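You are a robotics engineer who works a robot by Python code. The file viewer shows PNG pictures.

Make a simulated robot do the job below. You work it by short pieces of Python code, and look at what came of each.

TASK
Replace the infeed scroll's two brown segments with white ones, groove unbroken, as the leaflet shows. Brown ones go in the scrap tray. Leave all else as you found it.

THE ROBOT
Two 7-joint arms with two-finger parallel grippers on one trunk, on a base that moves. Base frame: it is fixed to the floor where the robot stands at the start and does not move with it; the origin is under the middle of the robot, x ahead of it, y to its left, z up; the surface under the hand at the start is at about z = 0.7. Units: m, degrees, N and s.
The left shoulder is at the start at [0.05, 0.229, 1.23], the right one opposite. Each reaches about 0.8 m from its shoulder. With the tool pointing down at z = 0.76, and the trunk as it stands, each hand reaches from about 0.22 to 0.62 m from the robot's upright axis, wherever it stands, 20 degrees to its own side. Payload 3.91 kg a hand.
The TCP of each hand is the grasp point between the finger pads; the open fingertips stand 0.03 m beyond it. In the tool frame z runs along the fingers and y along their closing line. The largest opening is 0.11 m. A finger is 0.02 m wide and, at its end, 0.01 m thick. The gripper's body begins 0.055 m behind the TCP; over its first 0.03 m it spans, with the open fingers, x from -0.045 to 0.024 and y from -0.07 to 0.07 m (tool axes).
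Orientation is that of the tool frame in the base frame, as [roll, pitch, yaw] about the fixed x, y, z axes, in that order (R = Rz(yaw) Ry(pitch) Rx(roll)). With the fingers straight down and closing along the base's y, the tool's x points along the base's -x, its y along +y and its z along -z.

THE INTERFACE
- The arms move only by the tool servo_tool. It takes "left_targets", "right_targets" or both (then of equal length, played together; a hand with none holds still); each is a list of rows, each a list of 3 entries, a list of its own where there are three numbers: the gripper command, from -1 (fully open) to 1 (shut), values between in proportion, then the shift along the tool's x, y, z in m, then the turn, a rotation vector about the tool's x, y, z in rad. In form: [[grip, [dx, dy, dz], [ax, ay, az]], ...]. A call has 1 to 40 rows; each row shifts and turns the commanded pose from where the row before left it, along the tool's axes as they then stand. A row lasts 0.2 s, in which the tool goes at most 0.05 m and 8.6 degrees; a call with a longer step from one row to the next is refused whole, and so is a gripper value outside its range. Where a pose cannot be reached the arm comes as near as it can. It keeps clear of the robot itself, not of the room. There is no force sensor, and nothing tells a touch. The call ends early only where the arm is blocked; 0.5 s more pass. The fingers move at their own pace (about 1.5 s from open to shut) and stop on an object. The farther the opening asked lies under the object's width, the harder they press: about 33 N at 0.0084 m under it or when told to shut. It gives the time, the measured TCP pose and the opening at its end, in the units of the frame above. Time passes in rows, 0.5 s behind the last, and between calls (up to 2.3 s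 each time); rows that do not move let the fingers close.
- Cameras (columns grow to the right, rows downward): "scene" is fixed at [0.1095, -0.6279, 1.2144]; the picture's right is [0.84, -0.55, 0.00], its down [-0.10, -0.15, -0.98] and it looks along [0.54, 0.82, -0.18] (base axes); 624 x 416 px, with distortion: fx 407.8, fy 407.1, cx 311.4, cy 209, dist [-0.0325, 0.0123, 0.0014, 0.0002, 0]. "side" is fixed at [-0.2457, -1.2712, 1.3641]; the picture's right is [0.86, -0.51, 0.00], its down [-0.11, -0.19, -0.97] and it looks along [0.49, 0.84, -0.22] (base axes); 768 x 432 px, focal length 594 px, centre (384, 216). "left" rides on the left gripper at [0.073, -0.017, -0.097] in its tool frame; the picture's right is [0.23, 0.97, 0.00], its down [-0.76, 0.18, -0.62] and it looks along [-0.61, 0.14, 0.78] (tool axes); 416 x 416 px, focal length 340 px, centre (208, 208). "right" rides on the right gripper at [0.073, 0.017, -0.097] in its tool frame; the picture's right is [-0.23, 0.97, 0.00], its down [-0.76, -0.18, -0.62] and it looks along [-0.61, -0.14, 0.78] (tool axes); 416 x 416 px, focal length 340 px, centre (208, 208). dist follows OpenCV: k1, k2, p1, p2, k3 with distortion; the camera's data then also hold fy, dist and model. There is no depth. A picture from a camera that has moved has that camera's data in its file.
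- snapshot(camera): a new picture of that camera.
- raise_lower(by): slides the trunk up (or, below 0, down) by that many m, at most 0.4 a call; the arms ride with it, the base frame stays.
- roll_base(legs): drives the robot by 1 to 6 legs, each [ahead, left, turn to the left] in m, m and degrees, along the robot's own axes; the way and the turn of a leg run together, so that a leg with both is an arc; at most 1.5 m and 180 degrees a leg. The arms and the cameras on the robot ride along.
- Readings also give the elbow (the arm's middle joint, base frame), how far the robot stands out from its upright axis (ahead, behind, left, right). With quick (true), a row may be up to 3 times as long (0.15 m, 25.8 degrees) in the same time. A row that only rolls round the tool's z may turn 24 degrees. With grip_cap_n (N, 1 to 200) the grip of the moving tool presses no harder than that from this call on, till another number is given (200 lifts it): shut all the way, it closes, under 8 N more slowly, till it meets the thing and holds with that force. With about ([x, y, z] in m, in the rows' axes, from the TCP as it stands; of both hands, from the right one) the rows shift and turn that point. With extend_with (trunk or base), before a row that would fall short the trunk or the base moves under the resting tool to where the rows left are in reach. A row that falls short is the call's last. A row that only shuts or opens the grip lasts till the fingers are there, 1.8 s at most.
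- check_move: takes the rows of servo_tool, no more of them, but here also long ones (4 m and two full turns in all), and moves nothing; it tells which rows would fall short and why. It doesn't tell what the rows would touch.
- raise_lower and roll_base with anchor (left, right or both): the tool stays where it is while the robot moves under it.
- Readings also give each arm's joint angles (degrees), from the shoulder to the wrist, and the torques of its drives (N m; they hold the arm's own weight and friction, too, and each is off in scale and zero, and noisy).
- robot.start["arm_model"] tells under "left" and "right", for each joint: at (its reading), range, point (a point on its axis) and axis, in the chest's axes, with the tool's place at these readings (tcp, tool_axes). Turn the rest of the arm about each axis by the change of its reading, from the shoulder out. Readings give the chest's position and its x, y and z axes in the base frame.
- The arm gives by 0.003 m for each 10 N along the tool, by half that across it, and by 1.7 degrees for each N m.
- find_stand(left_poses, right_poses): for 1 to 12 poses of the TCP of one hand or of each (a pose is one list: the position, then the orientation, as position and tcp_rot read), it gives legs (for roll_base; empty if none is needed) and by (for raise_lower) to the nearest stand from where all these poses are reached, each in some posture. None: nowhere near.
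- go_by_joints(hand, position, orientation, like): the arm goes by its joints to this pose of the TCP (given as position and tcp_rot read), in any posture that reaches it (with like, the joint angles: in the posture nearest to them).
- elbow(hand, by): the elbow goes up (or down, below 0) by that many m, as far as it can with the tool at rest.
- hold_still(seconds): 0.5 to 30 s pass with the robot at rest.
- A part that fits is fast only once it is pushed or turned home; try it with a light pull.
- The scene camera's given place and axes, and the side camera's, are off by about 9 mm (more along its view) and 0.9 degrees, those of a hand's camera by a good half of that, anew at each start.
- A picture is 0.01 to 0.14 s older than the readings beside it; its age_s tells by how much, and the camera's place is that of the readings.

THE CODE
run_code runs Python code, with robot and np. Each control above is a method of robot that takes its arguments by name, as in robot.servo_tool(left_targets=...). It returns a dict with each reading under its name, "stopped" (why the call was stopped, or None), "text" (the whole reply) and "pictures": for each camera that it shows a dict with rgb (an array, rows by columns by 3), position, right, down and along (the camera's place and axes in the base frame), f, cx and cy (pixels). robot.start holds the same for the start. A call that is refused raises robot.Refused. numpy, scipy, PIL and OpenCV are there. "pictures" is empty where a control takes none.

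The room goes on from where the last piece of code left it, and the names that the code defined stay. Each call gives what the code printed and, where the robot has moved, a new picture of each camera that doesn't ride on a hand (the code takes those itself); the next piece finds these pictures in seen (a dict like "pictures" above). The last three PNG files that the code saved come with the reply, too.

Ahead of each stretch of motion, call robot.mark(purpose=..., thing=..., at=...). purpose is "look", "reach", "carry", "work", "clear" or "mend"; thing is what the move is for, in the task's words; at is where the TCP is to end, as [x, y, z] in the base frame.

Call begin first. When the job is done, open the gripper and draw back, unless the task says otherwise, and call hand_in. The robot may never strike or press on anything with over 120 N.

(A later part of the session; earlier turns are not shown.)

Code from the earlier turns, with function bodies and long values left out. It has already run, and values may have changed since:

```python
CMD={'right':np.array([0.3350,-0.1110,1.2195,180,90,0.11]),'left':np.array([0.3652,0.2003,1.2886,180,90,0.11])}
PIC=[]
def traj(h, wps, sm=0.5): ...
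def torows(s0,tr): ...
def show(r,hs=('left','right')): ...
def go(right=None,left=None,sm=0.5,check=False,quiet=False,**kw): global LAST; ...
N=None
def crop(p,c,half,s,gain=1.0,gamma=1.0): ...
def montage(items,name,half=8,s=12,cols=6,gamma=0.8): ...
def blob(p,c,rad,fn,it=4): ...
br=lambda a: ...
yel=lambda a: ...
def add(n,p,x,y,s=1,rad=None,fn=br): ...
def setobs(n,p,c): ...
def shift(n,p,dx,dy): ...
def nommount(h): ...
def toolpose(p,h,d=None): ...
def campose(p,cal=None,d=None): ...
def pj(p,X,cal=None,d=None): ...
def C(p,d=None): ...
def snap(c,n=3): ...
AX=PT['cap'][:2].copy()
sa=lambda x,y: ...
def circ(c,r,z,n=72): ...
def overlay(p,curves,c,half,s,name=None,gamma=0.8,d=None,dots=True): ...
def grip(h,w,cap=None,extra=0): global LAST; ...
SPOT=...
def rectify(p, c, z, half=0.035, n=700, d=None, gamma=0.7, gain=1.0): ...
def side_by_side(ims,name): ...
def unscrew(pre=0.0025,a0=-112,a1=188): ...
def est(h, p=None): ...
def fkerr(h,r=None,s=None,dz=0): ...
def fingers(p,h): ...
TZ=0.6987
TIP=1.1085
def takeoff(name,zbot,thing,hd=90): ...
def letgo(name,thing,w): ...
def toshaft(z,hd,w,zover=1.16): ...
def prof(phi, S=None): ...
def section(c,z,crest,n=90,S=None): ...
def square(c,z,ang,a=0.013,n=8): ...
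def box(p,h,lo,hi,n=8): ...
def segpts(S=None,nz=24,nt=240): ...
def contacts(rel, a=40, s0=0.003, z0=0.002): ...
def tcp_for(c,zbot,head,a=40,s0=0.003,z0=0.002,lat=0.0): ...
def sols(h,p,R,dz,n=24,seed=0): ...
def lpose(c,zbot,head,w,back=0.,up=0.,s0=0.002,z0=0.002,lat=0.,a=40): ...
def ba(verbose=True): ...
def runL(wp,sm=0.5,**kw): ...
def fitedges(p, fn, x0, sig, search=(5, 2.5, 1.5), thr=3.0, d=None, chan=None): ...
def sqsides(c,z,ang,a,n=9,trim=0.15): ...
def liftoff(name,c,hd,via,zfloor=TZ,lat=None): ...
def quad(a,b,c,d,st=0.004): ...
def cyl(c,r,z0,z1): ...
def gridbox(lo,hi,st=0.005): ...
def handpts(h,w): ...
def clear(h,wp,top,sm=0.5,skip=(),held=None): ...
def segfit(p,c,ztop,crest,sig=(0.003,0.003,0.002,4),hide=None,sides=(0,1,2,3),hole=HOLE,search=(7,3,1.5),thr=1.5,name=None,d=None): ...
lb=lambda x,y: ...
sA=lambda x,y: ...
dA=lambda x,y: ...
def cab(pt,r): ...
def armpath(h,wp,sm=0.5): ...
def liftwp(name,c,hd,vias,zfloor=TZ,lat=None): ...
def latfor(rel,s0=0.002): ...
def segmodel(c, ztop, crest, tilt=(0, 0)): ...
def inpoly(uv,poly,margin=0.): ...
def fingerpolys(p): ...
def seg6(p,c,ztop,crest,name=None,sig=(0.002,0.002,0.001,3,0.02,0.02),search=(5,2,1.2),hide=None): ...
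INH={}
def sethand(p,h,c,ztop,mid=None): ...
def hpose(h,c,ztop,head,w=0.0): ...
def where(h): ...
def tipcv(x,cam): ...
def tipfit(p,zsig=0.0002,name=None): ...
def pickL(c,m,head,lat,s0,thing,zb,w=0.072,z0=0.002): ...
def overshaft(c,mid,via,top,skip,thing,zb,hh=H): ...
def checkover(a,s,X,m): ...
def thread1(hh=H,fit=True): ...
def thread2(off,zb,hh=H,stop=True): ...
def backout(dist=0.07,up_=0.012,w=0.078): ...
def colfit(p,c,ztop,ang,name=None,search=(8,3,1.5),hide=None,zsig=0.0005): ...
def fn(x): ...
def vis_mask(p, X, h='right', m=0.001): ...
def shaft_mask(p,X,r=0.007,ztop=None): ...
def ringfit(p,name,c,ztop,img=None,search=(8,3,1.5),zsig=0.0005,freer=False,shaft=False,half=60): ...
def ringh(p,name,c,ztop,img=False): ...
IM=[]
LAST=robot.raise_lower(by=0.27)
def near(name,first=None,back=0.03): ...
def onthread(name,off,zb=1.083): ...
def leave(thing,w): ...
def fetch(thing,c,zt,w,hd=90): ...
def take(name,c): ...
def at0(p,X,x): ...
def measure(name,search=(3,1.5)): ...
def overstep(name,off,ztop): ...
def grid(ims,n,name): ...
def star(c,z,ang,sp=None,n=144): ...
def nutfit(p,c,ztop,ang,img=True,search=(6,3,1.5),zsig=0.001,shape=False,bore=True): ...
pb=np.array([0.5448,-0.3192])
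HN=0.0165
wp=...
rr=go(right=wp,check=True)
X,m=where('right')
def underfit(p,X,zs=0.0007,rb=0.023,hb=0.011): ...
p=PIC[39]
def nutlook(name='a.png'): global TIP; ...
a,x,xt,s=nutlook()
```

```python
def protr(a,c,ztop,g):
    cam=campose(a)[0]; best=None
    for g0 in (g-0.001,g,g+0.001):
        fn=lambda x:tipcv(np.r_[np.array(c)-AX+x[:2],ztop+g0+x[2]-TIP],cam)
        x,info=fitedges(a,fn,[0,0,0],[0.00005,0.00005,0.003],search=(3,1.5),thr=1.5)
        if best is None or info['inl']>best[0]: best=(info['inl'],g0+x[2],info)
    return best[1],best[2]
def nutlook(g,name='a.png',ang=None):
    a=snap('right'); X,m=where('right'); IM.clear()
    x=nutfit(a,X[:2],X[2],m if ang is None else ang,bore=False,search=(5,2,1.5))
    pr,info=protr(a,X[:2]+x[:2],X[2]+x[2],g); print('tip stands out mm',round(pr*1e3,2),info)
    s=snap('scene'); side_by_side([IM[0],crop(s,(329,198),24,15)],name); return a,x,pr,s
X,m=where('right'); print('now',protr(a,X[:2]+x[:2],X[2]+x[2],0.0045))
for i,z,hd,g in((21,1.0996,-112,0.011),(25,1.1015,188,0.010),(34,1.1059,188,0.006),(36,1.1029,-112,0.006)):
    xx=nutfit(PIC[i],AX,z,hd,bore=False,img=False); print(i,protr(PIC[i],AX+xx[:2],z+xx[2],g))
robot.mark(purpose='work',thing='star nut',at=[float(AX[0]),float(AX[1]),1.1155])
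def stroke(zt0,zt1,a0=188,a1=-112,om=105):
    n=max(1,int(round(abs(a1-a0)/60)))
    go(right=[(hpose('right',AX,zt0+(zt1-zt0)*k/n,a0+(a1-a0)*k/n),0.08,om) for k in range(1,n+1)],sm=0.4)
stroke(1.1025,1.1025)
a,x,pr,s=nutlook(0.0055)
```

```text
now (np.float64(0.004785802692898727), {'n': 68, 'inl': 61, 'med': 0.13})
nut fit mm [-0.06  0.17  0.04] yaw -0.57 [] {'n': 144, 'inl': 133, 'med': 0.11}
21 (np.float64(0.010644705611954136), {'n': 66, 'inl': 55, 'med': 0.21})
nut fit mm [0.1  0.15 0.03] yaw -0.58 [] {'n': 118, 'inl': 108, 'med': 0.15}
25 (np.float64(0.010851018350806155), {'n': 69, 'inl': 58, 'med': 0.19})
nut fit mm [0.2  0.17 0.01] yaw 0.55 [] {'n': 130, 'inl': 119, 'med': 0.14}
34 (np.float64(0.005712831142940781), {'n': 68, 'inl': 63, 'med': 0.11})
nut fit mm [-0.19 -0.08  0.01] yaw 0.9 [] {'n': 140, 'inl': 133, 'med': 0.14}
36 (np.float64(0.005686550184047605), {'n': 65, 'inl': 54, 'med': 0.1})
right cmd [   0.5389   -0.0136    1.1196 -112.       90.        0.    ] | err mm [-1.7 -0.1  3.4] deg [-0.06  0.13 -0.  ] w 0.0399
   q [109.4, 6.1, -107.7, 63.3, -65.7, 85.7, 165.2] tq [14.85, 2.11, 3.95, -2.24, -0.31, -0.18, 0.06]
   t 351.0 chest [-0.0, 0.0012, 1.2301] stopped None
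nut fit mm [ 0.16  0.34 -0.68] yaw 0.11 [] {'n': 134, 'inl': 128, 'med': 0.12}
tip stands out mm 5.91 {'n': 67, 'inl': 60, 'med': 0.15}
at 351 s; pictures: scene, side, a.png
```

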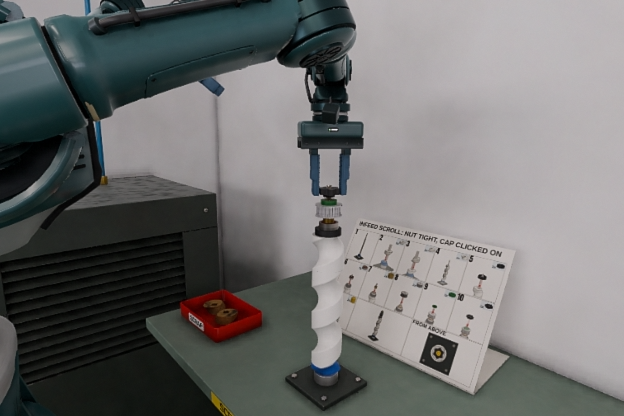

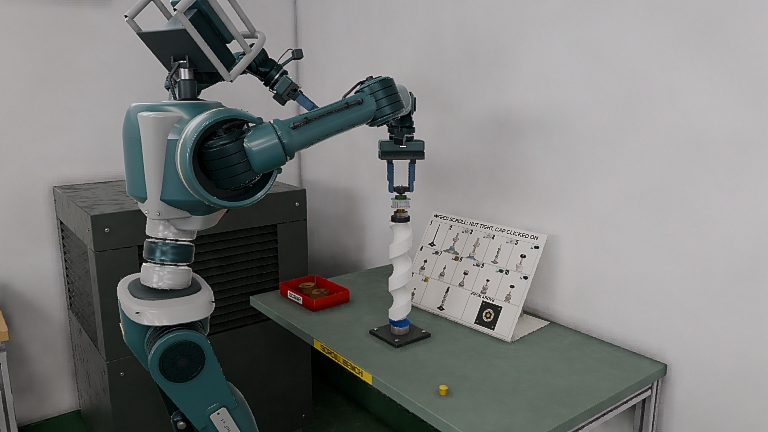

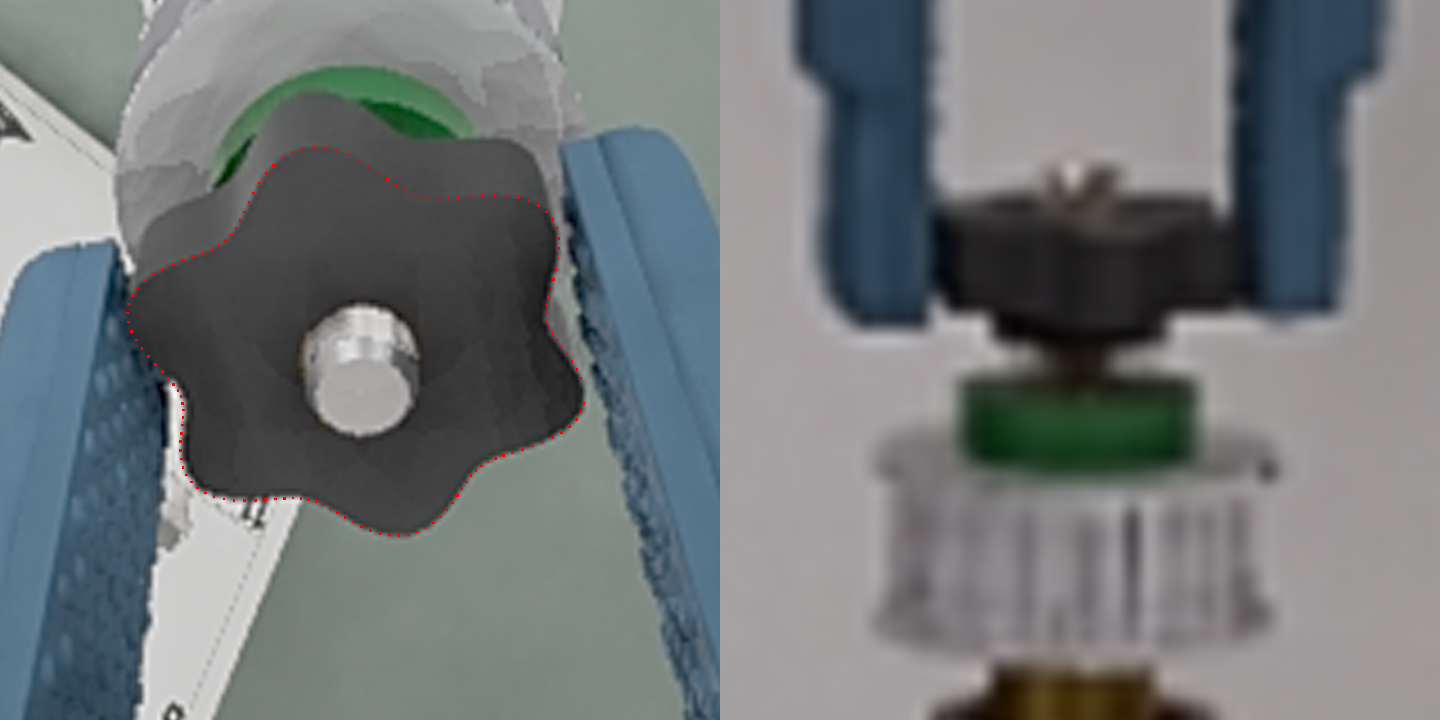

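```python
INH['right']['p']=np.array([0,0,0.0178]); INH['right']['rel']=-1.0
def regrip(pr,a0=188):
    grip('right',0.052)
    go(right=[(hpose('right',AX,TIP-pr,a0,0.052),0.08,115)],sm=0.3,quiet=True)
    grip('right',0.0)
for k in range(3):
    regrip(pr); stroke(TIP-pr,TIP-pr-0.0016)
    p0=pr; a,x,pr,s=nutlook(pr+0.00125)
    if not 0.0007<pr-p0<0.0018 or abs(x[3])>3: print('CHECK'); break
```

```text
right cmd [   0.5389   -0.0136    1.1196 -112.       90.        0.052 ] | err mm [ 0.1 -2.1  0.9] deg [-0.06  0.13 -0.1 ] w 0.0516
   q [109.4, 6.1, -107.8, 63.3, -65.8, 85.6, 165.1] tq [15.34, 2.02, 5.31, -2.12, 0.06, -0.06, -0.08]
   t 351.6 chest [0.0, 0.0001, 1.2295] stopped None
right cmd [  0.5388  -0.0132   1.1204 188.      90.       0.    ] | err mm [0.1 0.9 1.5] deg [0.1  0.01 0.3 ] w 0.0399
   q [99.0, 7.7, -89.1, 63.5, -82.9, 95.7, -132.0] tq [15.71, 2.52, 5.21, -0.87, -0.27, 0.27, -0.07]
   t 355.7 chest [0.0009, -0.0002, 1.2295] stopped None
right cmd [   0.5388   -0.0132    1.1188 -112.       90.        0.    ] | err mm [-0.6  0.3  1.5] deg [0.22 0.02 0.2 ] w 0.0399
   q [109.6, 6.1, -108.1, 63.5, -65.3, 85.1, 165.0] tq [15.55, 2.48, 4.12, -2.69, -0.24, 0.52, 0.01]
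   t 359.5 chest [0.0009, -0.0002, 1.229] stopped None
nut fit mm [-0.33 -0.4   0.01] yaw 0.31 [] {'n': 142, 'inl': 137, 'med': 0.13}
tip stands out mm 7.23 {'n': 65, 'inl': 59, 'med': 0.15}
right cmd [   0.5388   -0.0132    1.1188 -112.       90.        0.052 ] | err mm [ 0.1 -0.8  1.6] deg [0.22 0.02 0.1 ] w 0.0516
   q [109.6, 6.2, -108.2, 63.5, -65.3, 85.1, 165.0] tq [15.69, 1.82, 5.27, -2.11, 0.01, -0.1, -0.05]
   t 360.1 chest [0.0009, -0.0005, 1.229] stopped None
right cmd [  0.5388  -0.0132   1.1191 188.      90.       0.    ] | err mm [-1.2  0.7  0.7] deg [-0.1  -0.01  0.1 ] w 0.0398
   q [98.7, 7.8, -89.5, 63.7, -83.0, 95.3, -131.8] tq [15.54, 2.64, 5.27, -0.68, -0.28, 0.26, -0.03]
   t 364.1 chest [-0.0001, 0.0, 1.2332] stopped None
right cmd [   0.5388   -0.0132    1.1175 -112.       90.        0.    ] | err mm [0.4 0.  1. ] deg [ 0.08  0.19 -0.2 ] w 0.0398
   q [108.8, 6.2, -107.1, 63.5, -66.4, 85.6, 165.6] tq [15.68, 2.77, 3.81, -2.48, -0.26, 0.34, 0.02]
   t 367.9 chest [0.0005, 0.001, 1.228] stopped None
nut fit mm [-0.32 -0.37  0.73] yaw 0.58 [] {'n': 144, 'inl': 137, 'med': 0.13}
tip stands out mm 8.44 {'n': 67, 'inl': 58, 'med': 0.15}
right cmd [   0.5388   -0.0132    1.1175 -112.       90.        0.052 ] | err mm [-0.3 -1.5  1.2] deg [0.04 0.09 0.1 ] w 0.0516
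   q [108.8, 6.4, -107.2, 63.5, -66.5, 85.6, 165.3] tq [15.07, 1.87, 5.3, -2.14, -0.02, -0.02, -0.09]
   t 368.5 chest [0.0005, 0.0006, 1.228] stopped None
right cmd [  0.5388  -0.0132   1.1179 188.      90.       0.    ] | err mm [-0.2  1.   0.7] deg [ 0.23 -0.17  0.2 ] w 0.0397
   q [98.4, 7.9, -89.1, 64.0, -83.4, 95.2, -131.9] tq [15.65, 2.47, 5.31, -0.6, -0.21, 0.25, -0.03]
   t 372.7 chest [0.0008, -0.0004, 1.2328] stopped None
right cmd [   0.5388   -0.0132    1.1163 -112.       90.        0.    ] | err mm [-0.8  0.8  1.6] deg [0.17 0.15 0.2 ] w 0.0397
   q [108.4, 6.4, -106.8, 63.6, -66.8, 85.5, 165.5] tq [16.1, 2.89, 4.26, -2.9, -0.3, 0.39, 0.02]
   t 376.5 chest [-0.0005, 0.0002, 1.2297] stopped None
nut fit mm [-0.33 -0.41  0.84] yaw 0.32 [] {'n': 144, 'inl': 138, 'med': 0.13}
tip stands out mm 9.75 {'n': 66, 'inl': 55, 'med': 0.16}
at 377 s; pictures: scene, side, a.png
```

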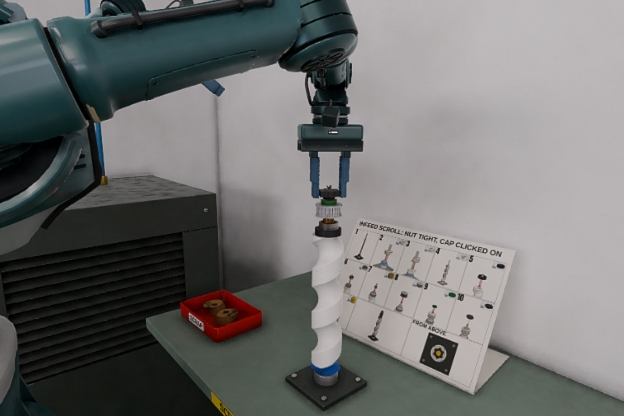

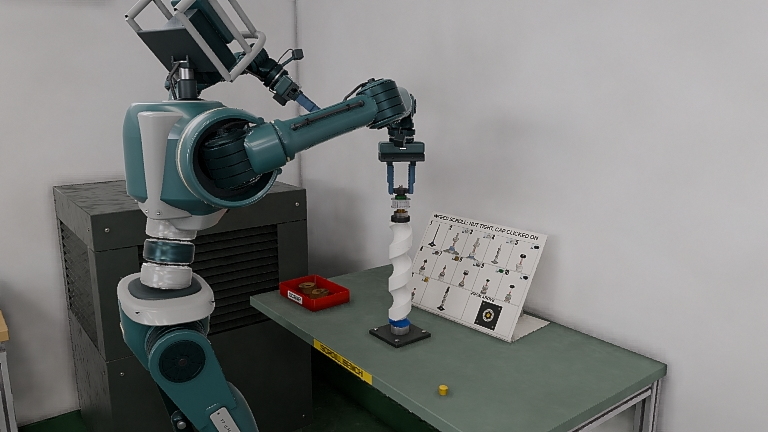

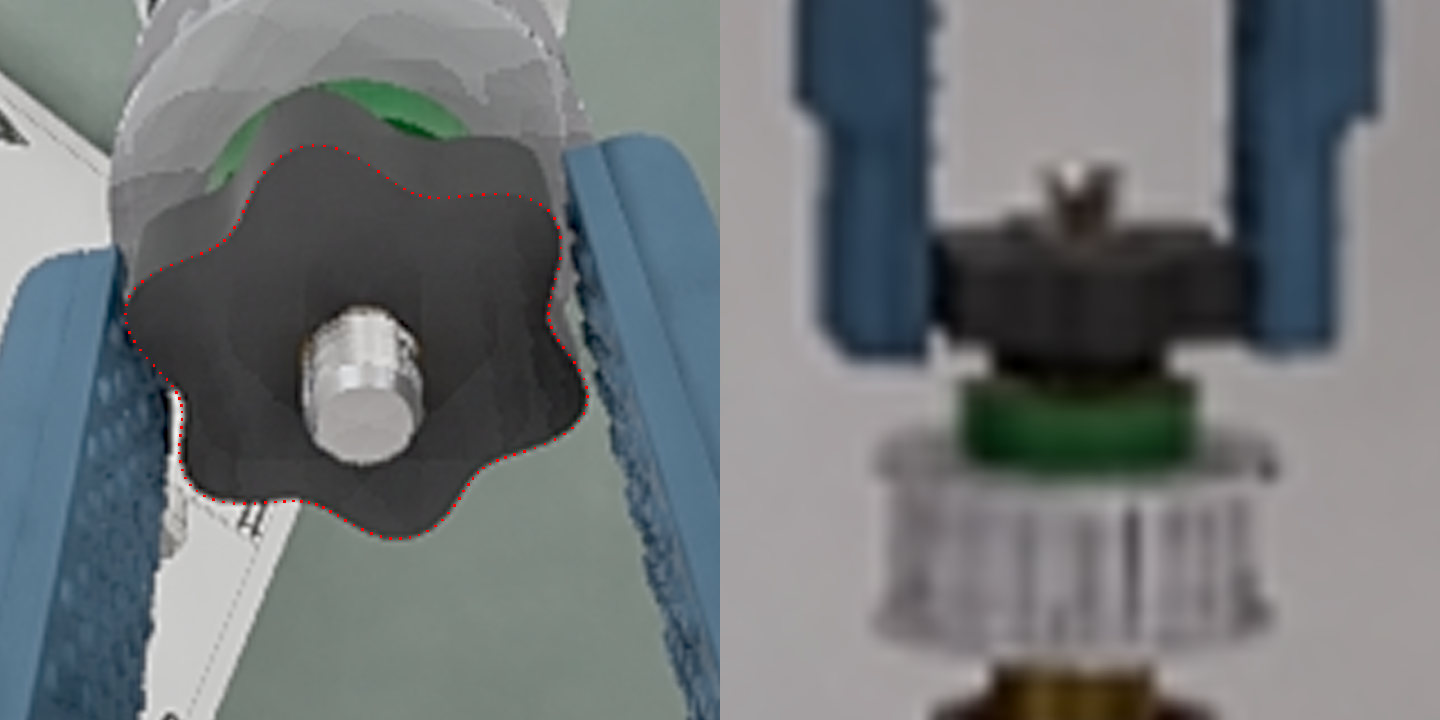

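```python
ims=[]
for i,z,hd,g in((21,1.0996,-112,0.011),(23,1.0996,-52,0.011),(25,1.1015,188,0.010),(27,1.1000,-112,0.0095),(28,1.1045,188,0.0085),(30,1.101,-112,0.008),(31,1.1054,188,0.007),(33,1.102,-112,0.007),(34,1.1059,188,0.006)):
    xx=nutfit(PIC[i],AX,z,hd,bore=False,img=False); print(i,protr(PIC[i],AX+xx[:2],z+xx[2],g))
    ims.append(crop(PIC[i],pj(PIC[i],[*(AX+xx[:2]),z+xx[2]])[0]+[0,8],28,6,gamma=0.7))
X,m=where('right'); ims.append(crop(a,pj(a,X+x[:3])[0]+[0,8],28,6,gamma=0.7))
grid(ims,5,'a.png')
```

```text
nut fit mm [-0.06  0.17  0.04] yaw -0.57 [] {'n': 144, 'inl': 133, 'med': 0.11}
21 (np.float64(0.010644705611954136), {'n': 66, 'inl': 55, 'med': 0.21})
nut fit mm [-0.06 -0.12  0.91] yaw -0.66 [] {'n': 143, 'inl': 126, 'med': 0.18}
23 (np.float64(0.010238182751122834), {'n': 63, 'inl': 58, 'med': 0.23})
nut fit mm [0.1  0.15 0.03] yaw -0.58 [] {'n': 118, 'inl': 108, 'med': 0.15}
25 (np.float64(0.010851018350806155), {'n': 69, 'inl': 58, 'med': 0.19})
nut fit mm [0.   0.33 0.85] yaw -0.42 [] {'n': 142, 'inl': 133, 'med': 0.12}
27 (np.float64(0.009423617292671877), {'n': 65, 'inl': 55, 'med': 0.16})
nut fit mm [ 0.28  0.17 -0.02] yaw -0.44 [] {'n': 123, 'inl': 114, 'med': 0.14}
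28 (np.float64(0.008205666381823025), {'n': 67, 'inl': 58, 'med': 0.17})
nut fit mm [-0.04  0.24  0.69] yaw 0.01 [] {'n': 141, 'inl': 132, 'med': 0.15}
30 (np.float64(0.008166724265346412), {'n': 65, 'inl': 60, 'med': 0.1})
nut fit mm [0.08 0.16 0.03] yaw 0.0 [] {'n': 126, 'inl': 113, 'med': 0.16}
31 (np.float64(0.007039762476929178), {'n': 68, 'inl': 63, 'med': 0.11})
nut fit mm [-0.02  0.3   0.24] yaw 0.52 [] {'n': 143, 'inl': 133, 'med': 0.1}
33 (np.float64(0.0069739102110159224), {'n': 66, 'inl': 58, 'med': 0.23})
nut fit mm [0.2  0.17 0.01] yaw 0.55 [] {'n': 130, 'inl': 119, 'med': 0.14}
34 (np.float64(0.005712831142940781), {'n': 68, 'inl': 63, 'med': 0.11})
at 377 s; pictures: a.png
```

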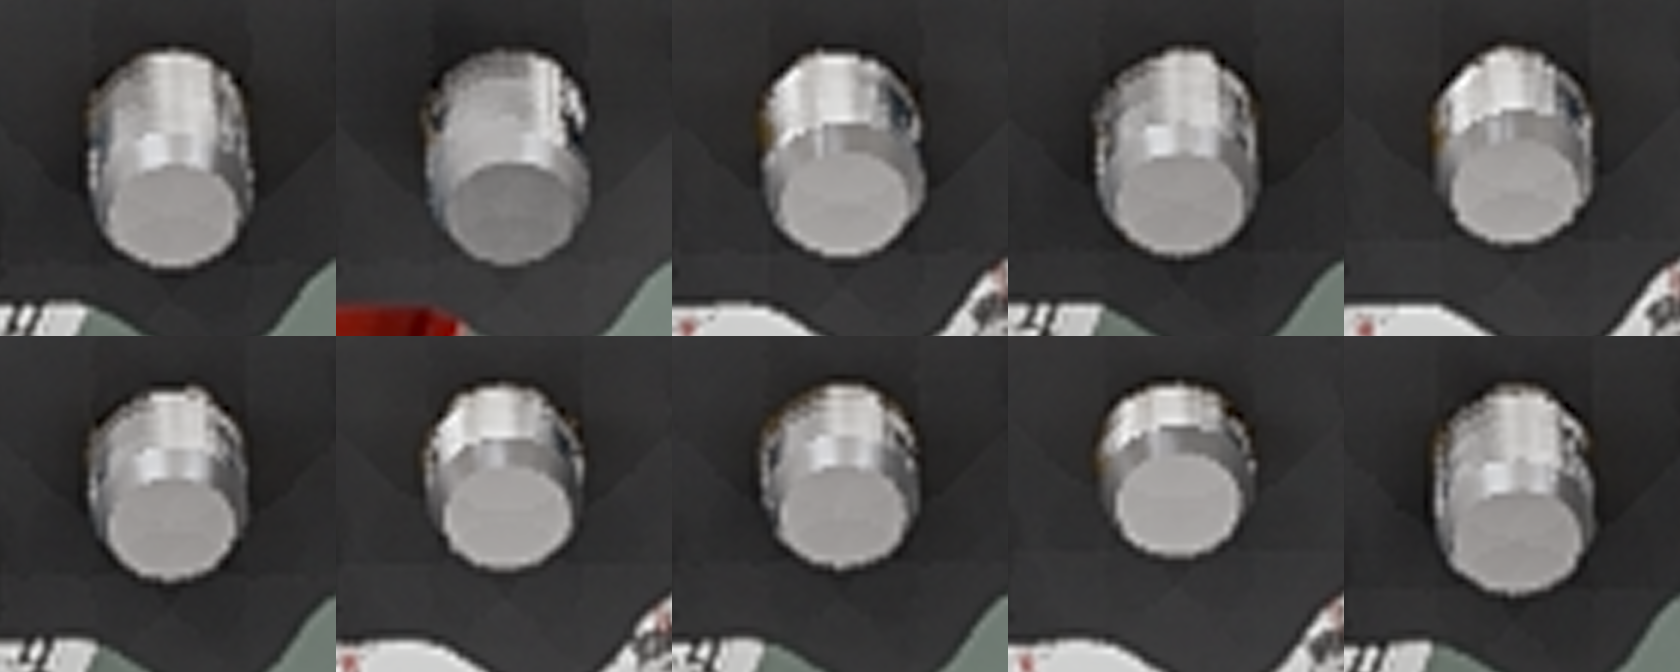

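```python
regrip(pr); z0=TIP-pr
wp=[(hpose('right',AX,z0-0.0012*(188-h)/240,h),0.08,om) for h,om in((120,105),(50,105),(-20,105),(-58,35))]
go(right=wp,sm=0.4)
a,x,pr,s=nutlook(0.0107)
```

```text
right cmd [   0.5388   -0.0132    1.1163 -112.       90.        0.052 ] | err mm [-0.  -1.1  0.7] deg [0.26 0.11 0.  ] w 0.0518
   q [108.5, 6.5, -106.8, 63.7, -66.8, 85.5, 165.5] tq [15.54, 1.55, 5.1, -1.59, 0.04, -0.1, -0.08]
   t 377.3 chest [-0.0005, -0.0002, 1.2297] stopped None
right cmd [  0.5388  -0.0132   1.1166 188.      90.       0.    ] | err mm [-0.4  0.   0.9] deg [ 0.31 -0.06 -0.2 ] w 0.0395
   q [98.6, 7.9, -89.1, 63.7, -83.1, 95.3, -131.6] tq [16.04, 2.14, 4.99, -1.01, -0.42, 0.45, 0.01]
   t 381.6 chest [-0.0005, 0.0001, 1.2292] stopped None
right cmd [  0.5388  -0.0132   1.1153 -58.      90.       0.    ] | err mm [-0.  -0.2  1.1] deg [0.17 0.11 0.6 ] w 0.0394
   q [105.8, 7.1, -102.0, 63.5, -71.3, 88.3, 112.0] tq [14.94, 2.15, 4.17, -1.78, -0.06, 0.39, 0.29]
   t 385.5 chest [-0.0002, 0.0011, 1.2286] stopped None
nut fit mm [-0.52  0.48  0.92] yaw 4.36 [] {'n': 140, 'inl': 132, 'med': 0.18}
tip stands out mm 10.52 {'n': 66, 'inl': 60, 'med': 0.15}
at 385 s; pictures: scene, side, a.png
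```

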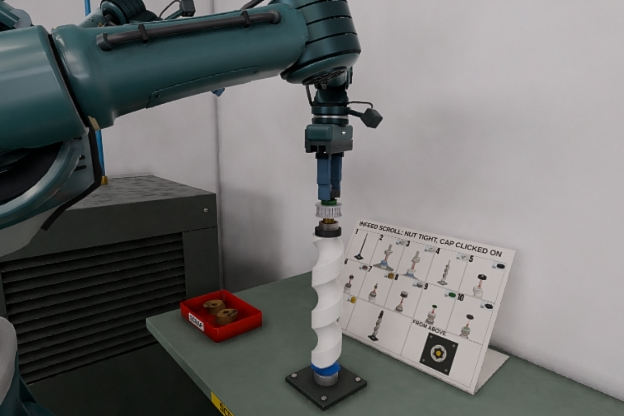

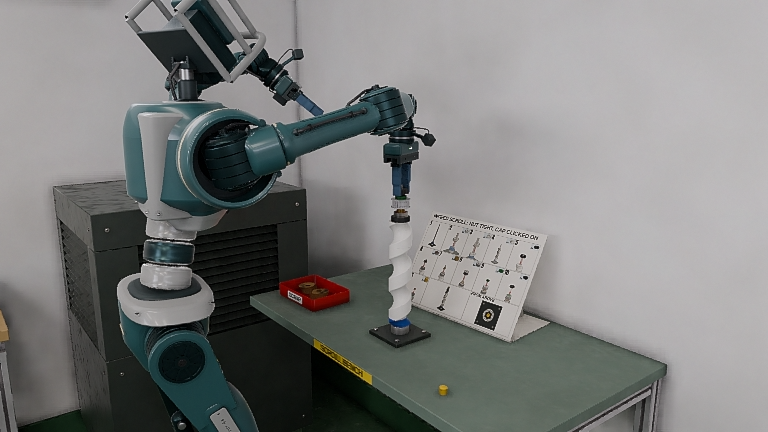

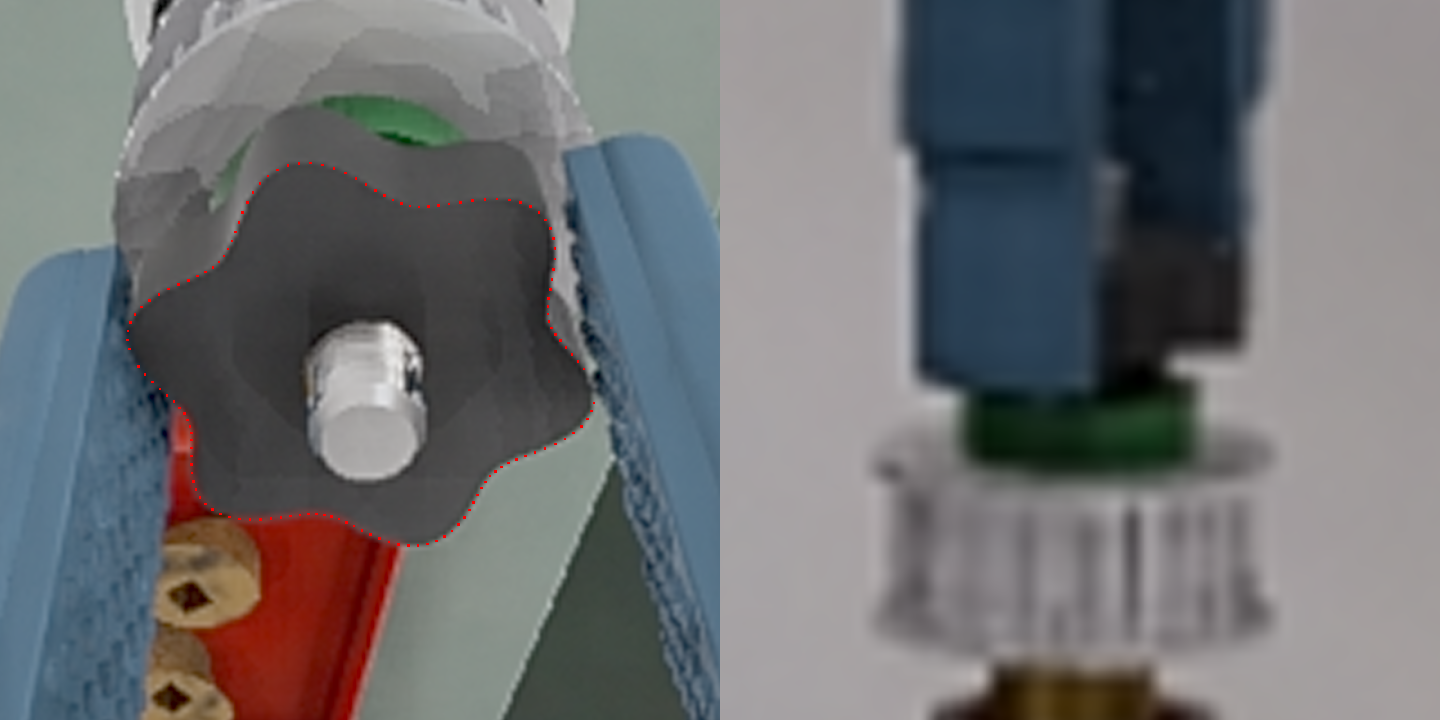

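```python
go(right=[([N,N,N,-70,N,N],0.08,25)],sm=0.3)
a,x,pr,s=nutlook(0.0107,ang=-54)
```

```text
right cmd [  0.5388  -0.0132   1.1153 -70.      90.       0.    ] | err mm [-0.4 -0.8  2.5] deg [0.15 0.16 0.1 ] w 0.0378
   q [106.3, 7.1, -102.9, 63.7, -70.6, 87.8, 124.2] tq [16.12, 1.85, 4.97, -1.51, 0.05, -0.22, 0.02]
   t 386.5 chest [-0.0002, 0.001, 1.2285] stopped None
nut fit mm [-0.6   1.09  1.19] yaw 1.9 [] {'n': 119, 'inl': 114, 'med': 0.16}
tip stands out mm 10.45 {'n': 60, 'inl': 44, 'med': 0.25}
at 386 s; pictures: scene, side, a.png
```

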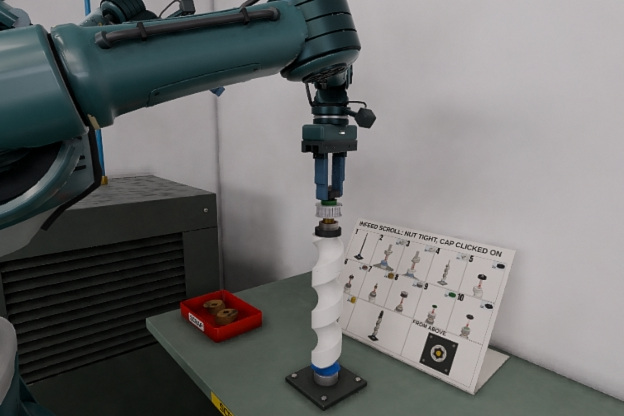

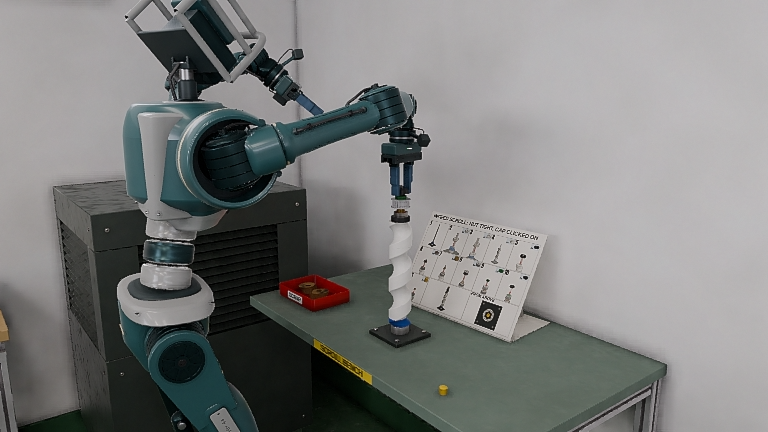

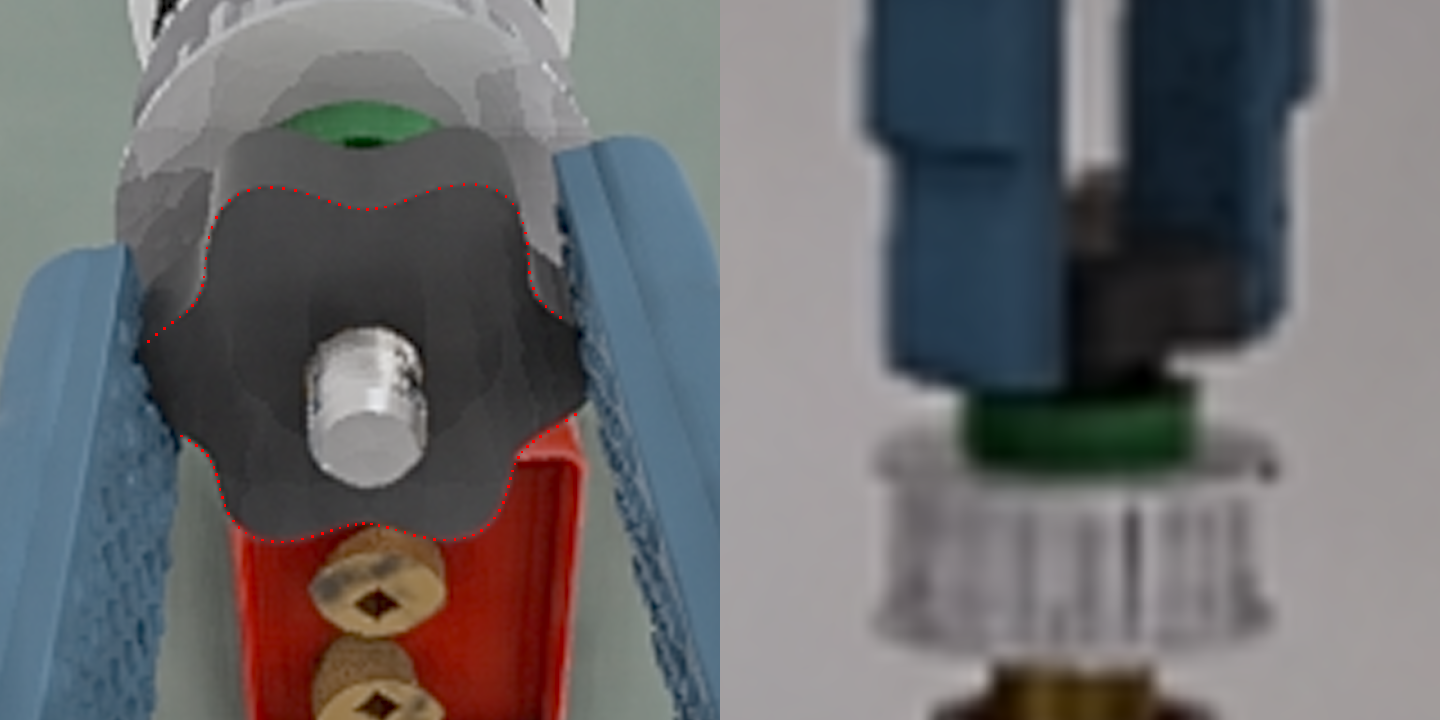

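```python
CAPP=np.array([0.009,0.012])
def capfit(p,c,zb,img=True,search=(6,3,1.5),zsig=0.001,shape=False):
    c=np.array(c,float); cam=campose(p)[0]; v=(cam[:2]-c)/np.linalg.norm(cam[:2]-c)
    def cv(x):
        r,h=CAPP+(x[3:5] if shape else 0)
        return [circ(c+x[:2],r,zb+x[2],49)[:-1],circ(c+x[:2],r,zb+h+x[2],49)[:-1]]
    n=5 if shape else 3; Q=cv(np.zeros(n)); M=[vis_mask(p,q,m=0.0005) for q in Q]; M[0]&=((Q[0][:,:2]-c)@v)>0.002
    M[1]&=((Q[1][:,:2]-c)@v)>-0.004
    x,info=fitedges(p,lambda x:[(q,True,m) for q,m in zip(cv(x),M)],np.zeros(n),[0.003,0.003,zsig]+[0.001,0.002][:n-3],search=search,thr=1.5)
    print('cap fit mm',np.round(x*1e3,2),info)
    if img: IM.append(overlay(p,[q[m] for q,m in zip(cv(x),M) if m.any()],pj(p,[*c,zb+0.008])[0],45,8,None,gamma=0.8))
    return x
IM.clear()
x=capfit(PIC[18],SPOT['cap'],TZ,shape=True,zsig=0.00001)
x=capfit(PIC[10],AX,1.098,shape=True,zsig=0.00001)
side_by_side(IM,'a.png')
```

```text
cap fit mm [ 0.58 -0.17 -0.   -0.18  1.78] {'n': 51, 'inl': 51, 'med': 0.13}
cap fit mm [-0.15  0.26  0.    0.01  2.15] {'n': 50, 'inl': 43, 'med': 0.09}
at 386 s; pictures: a.png
```

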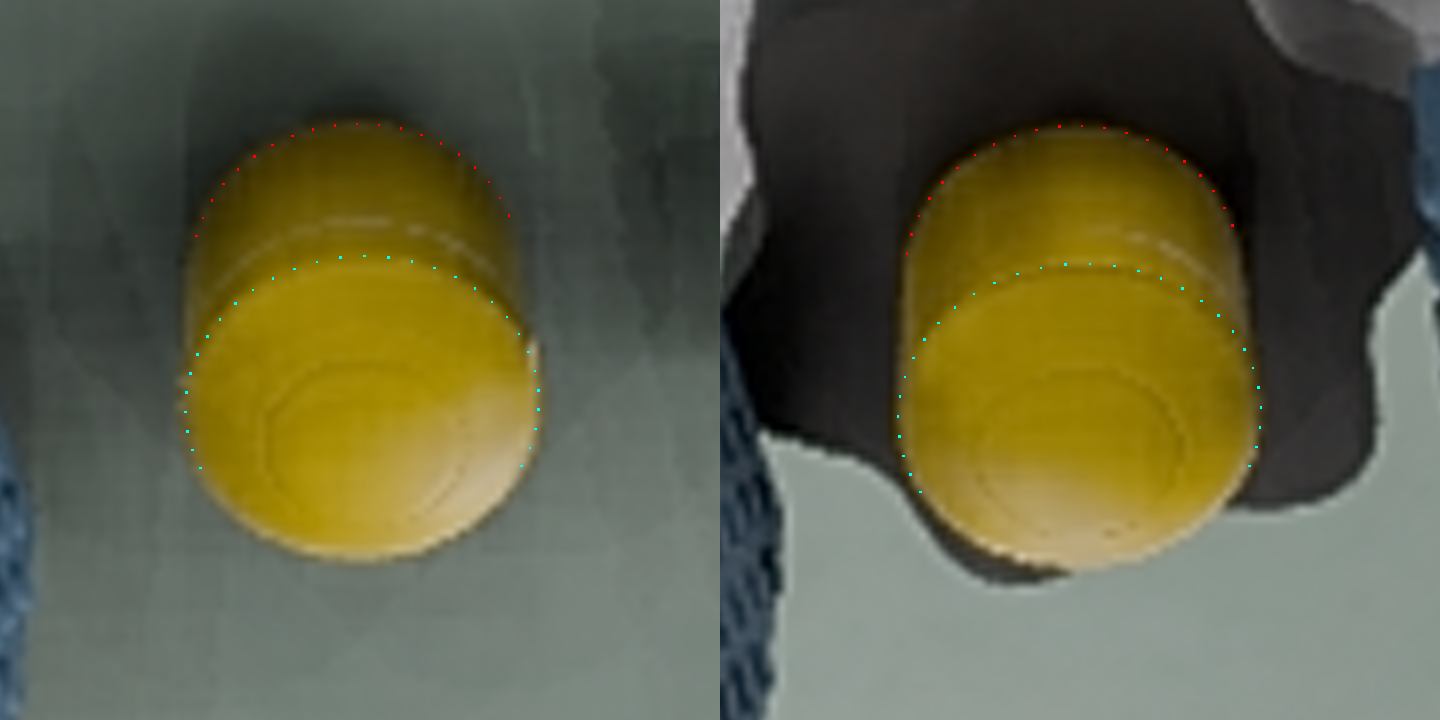

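```python
CAPP=np.array([0.009,0.014])
f=leave('star nut',0.054); IM.clear(); xn=nutfit(f,AX,1.098,-52,bore=False); print(protr(f,AX+xn[:2],1.098+xn[2],0.0106))
pb=np.array([0.4592,-0.3206])
a=fetch('cap',pb,0.7312,0.038,hd=-105)
x=capfit(a,pb,TZ)
side_by_side(IM,'a.png')
```

```text
right cmd [  0.5388  -0.0132   1.1153 -70.      90.       0.054 ] | err mm [-0.4 -0.7  2.6] deg [0.06 0.13 0.1 ] w 0.0542
   q [106.4, 7.1, -102.9, 63.7, -70.6, 87.8, 124.3] tq [15.51, 1.95, 5.5, -1.46, 0.0, -0.03, -0.05]
   t 387.0 chest [-0.0002, 0.001, 1.2285] stopped None
nut fit mm [-0.62  0.96  0.63] yaw 0.06 [] {'n': 140, 'inl': 134, 'med': 0.18}
(np.float64(0.010521683896534637), {'n': 61, 'inl': 48, 'med': 0.24})
21 rows; every row is in reach
right cmd [   0.4592   -0.3206    0.7312 -105.       90.        0.038 ] | err mm [-0.6  0.3  0.9] deg [-0.1   0.03  0.1 ] w 0.038
   q [71.5, 40.9, -123.1, 70.9, -90.2, 42.9, 139.5] tq [12.51, 2.1, 4.14, -0.02, -0.01, -0.09, -0.01]
   t 391.5 chest [-0.0003, 0.0003, 1.2308] stopped None
cap fit mm [ 1.73  1.39 -1.69] {'n': 52, 'inl': 51, 'med': 0.11}
at 392 s; pictures: scene, side, a.png
```

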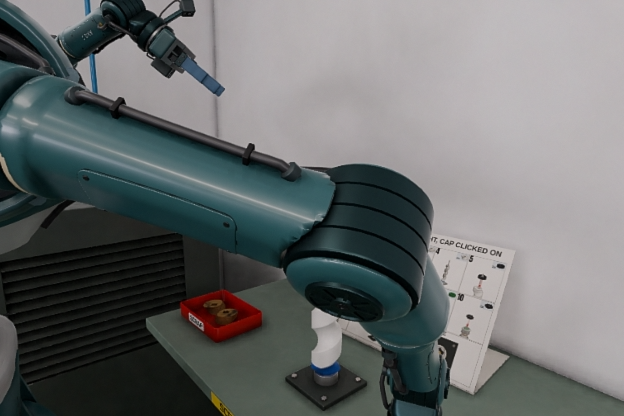

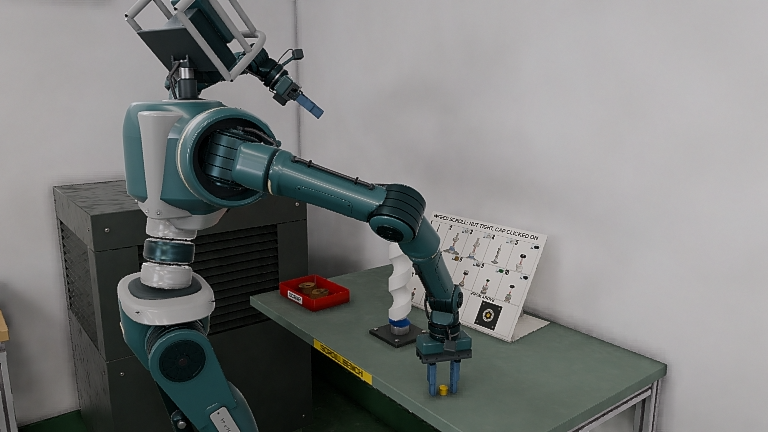

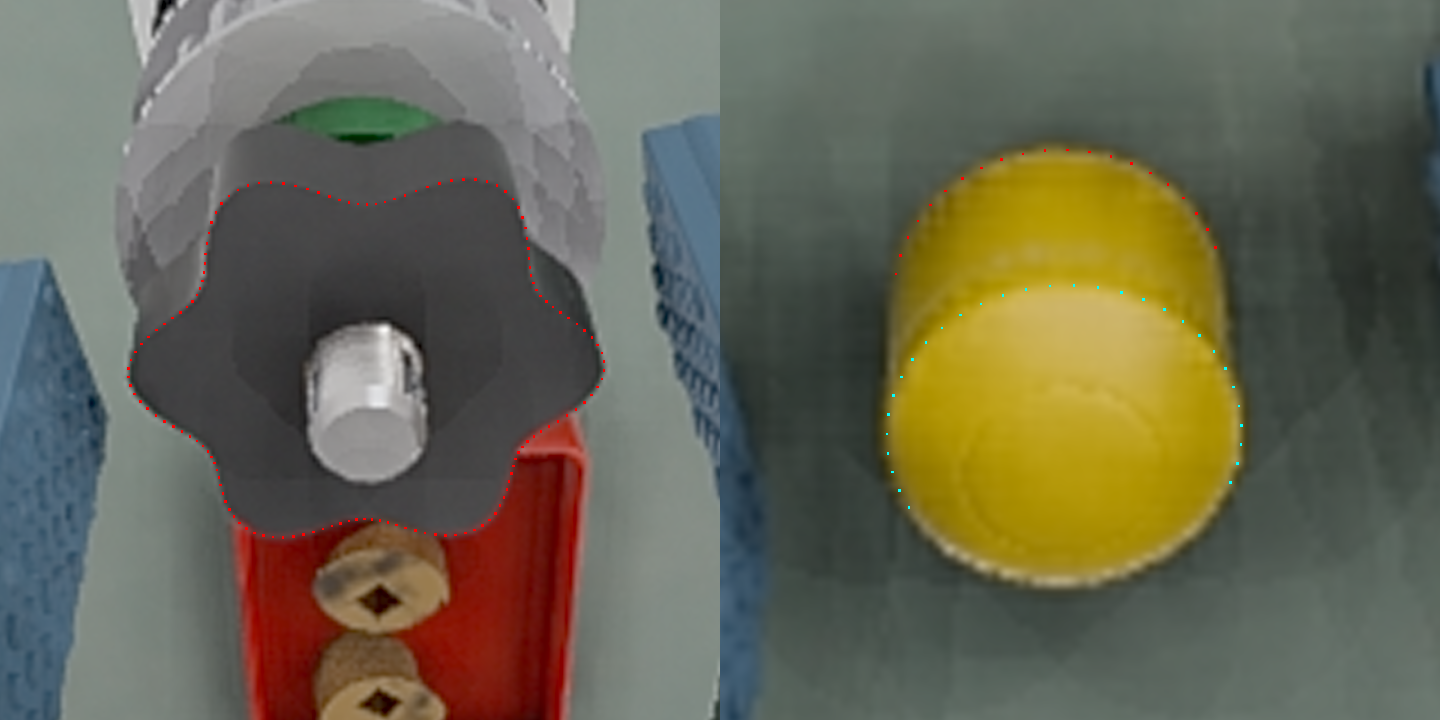

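```python
grip('right',0.0); a=snap('right'); IM.clear()
c0=pb+[0.0004,0.0012]
x=capfit(a,c0,TZ-0.0009,zsig=0.0002,search=(4,2,1.5))
sethand(a,'right',c0+x[:2],TZ-0.0009+x[2])
HD=-105
robot.mark(purpose='carry',thing='cap',at=[float(v) for v in hpose('right',AX,1.098,HD)[:3]])
wp=[([N,N,0.79,N,N,N],0.14),(hpose('right',(0.51,-0.135),TIP+0.018,HD),0.24),(hpose('right',AX+[-0.002,-0.01],TIP+0.018,HD),0.17),(hpose('right',AX,TIP+0.005,HD),0.04)]
rr=go(right=wp,check=True); assert 'every row' in rr['text']
go(right=wp)
a=snap('right'); X,m=where('right'); x=capfit(a,X[:2],X[2],zsig=0.0002,search=(3,1.5))
s=snap('scene')
side_by_side(IM,'b.png')
side_by_side([crop(a,(215,160),80,4.5,gamma=0.7),crop(s,(329,190),24,15)],'a.png')
```

```text
right cmd [   0.4592   -0.3206    0.7312 -105.       90.        0.    ] | err mm [-0.5  0.4  1. ] deg [-0.1   0.03  0.1 ] w 0.0172
   q [71.5, 40.9, -123.1, 70.9, -90.2, 42.9, 139.5] tq [12.15, 2.48, 3.85, -0.1, 0.03, -0.02, -0.06]
   t 392.3 chest [-0.0003, 0.0003, 1.2309] stopped None
cap fit mm [-0.09  0.05 -0.03] {'n': 33, 'inl': 31, 'med': 0.15}
in hand {'p': array([-0.0013,  0.    ,  0.0334]), 'rel': None}
19 rows; every row is in reach
right cmd [   0.5385   -0.0145    1.1469 -105.       90.        0.    ] | err mm [-0.  -0.2  0.8] deg [-0.19  0.05  0.1 ] w 0.0171
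   q [111.0, 6.0, -105.6, 61.9, -65.5, 88.9, 157.7] tq [15.05, 1.87, 5.19, -1.74, 0.01, -0.14, 0.03]
   t 396.5 chest [0.001, -0.0006, 1.229] stopped None
cap fit mm [ 0.02 -0.12  0.11] {'n': 33, 'inl': 26, 'med': 0.28}
at 397 s; pictures: scene, side, b.png, a.png
```

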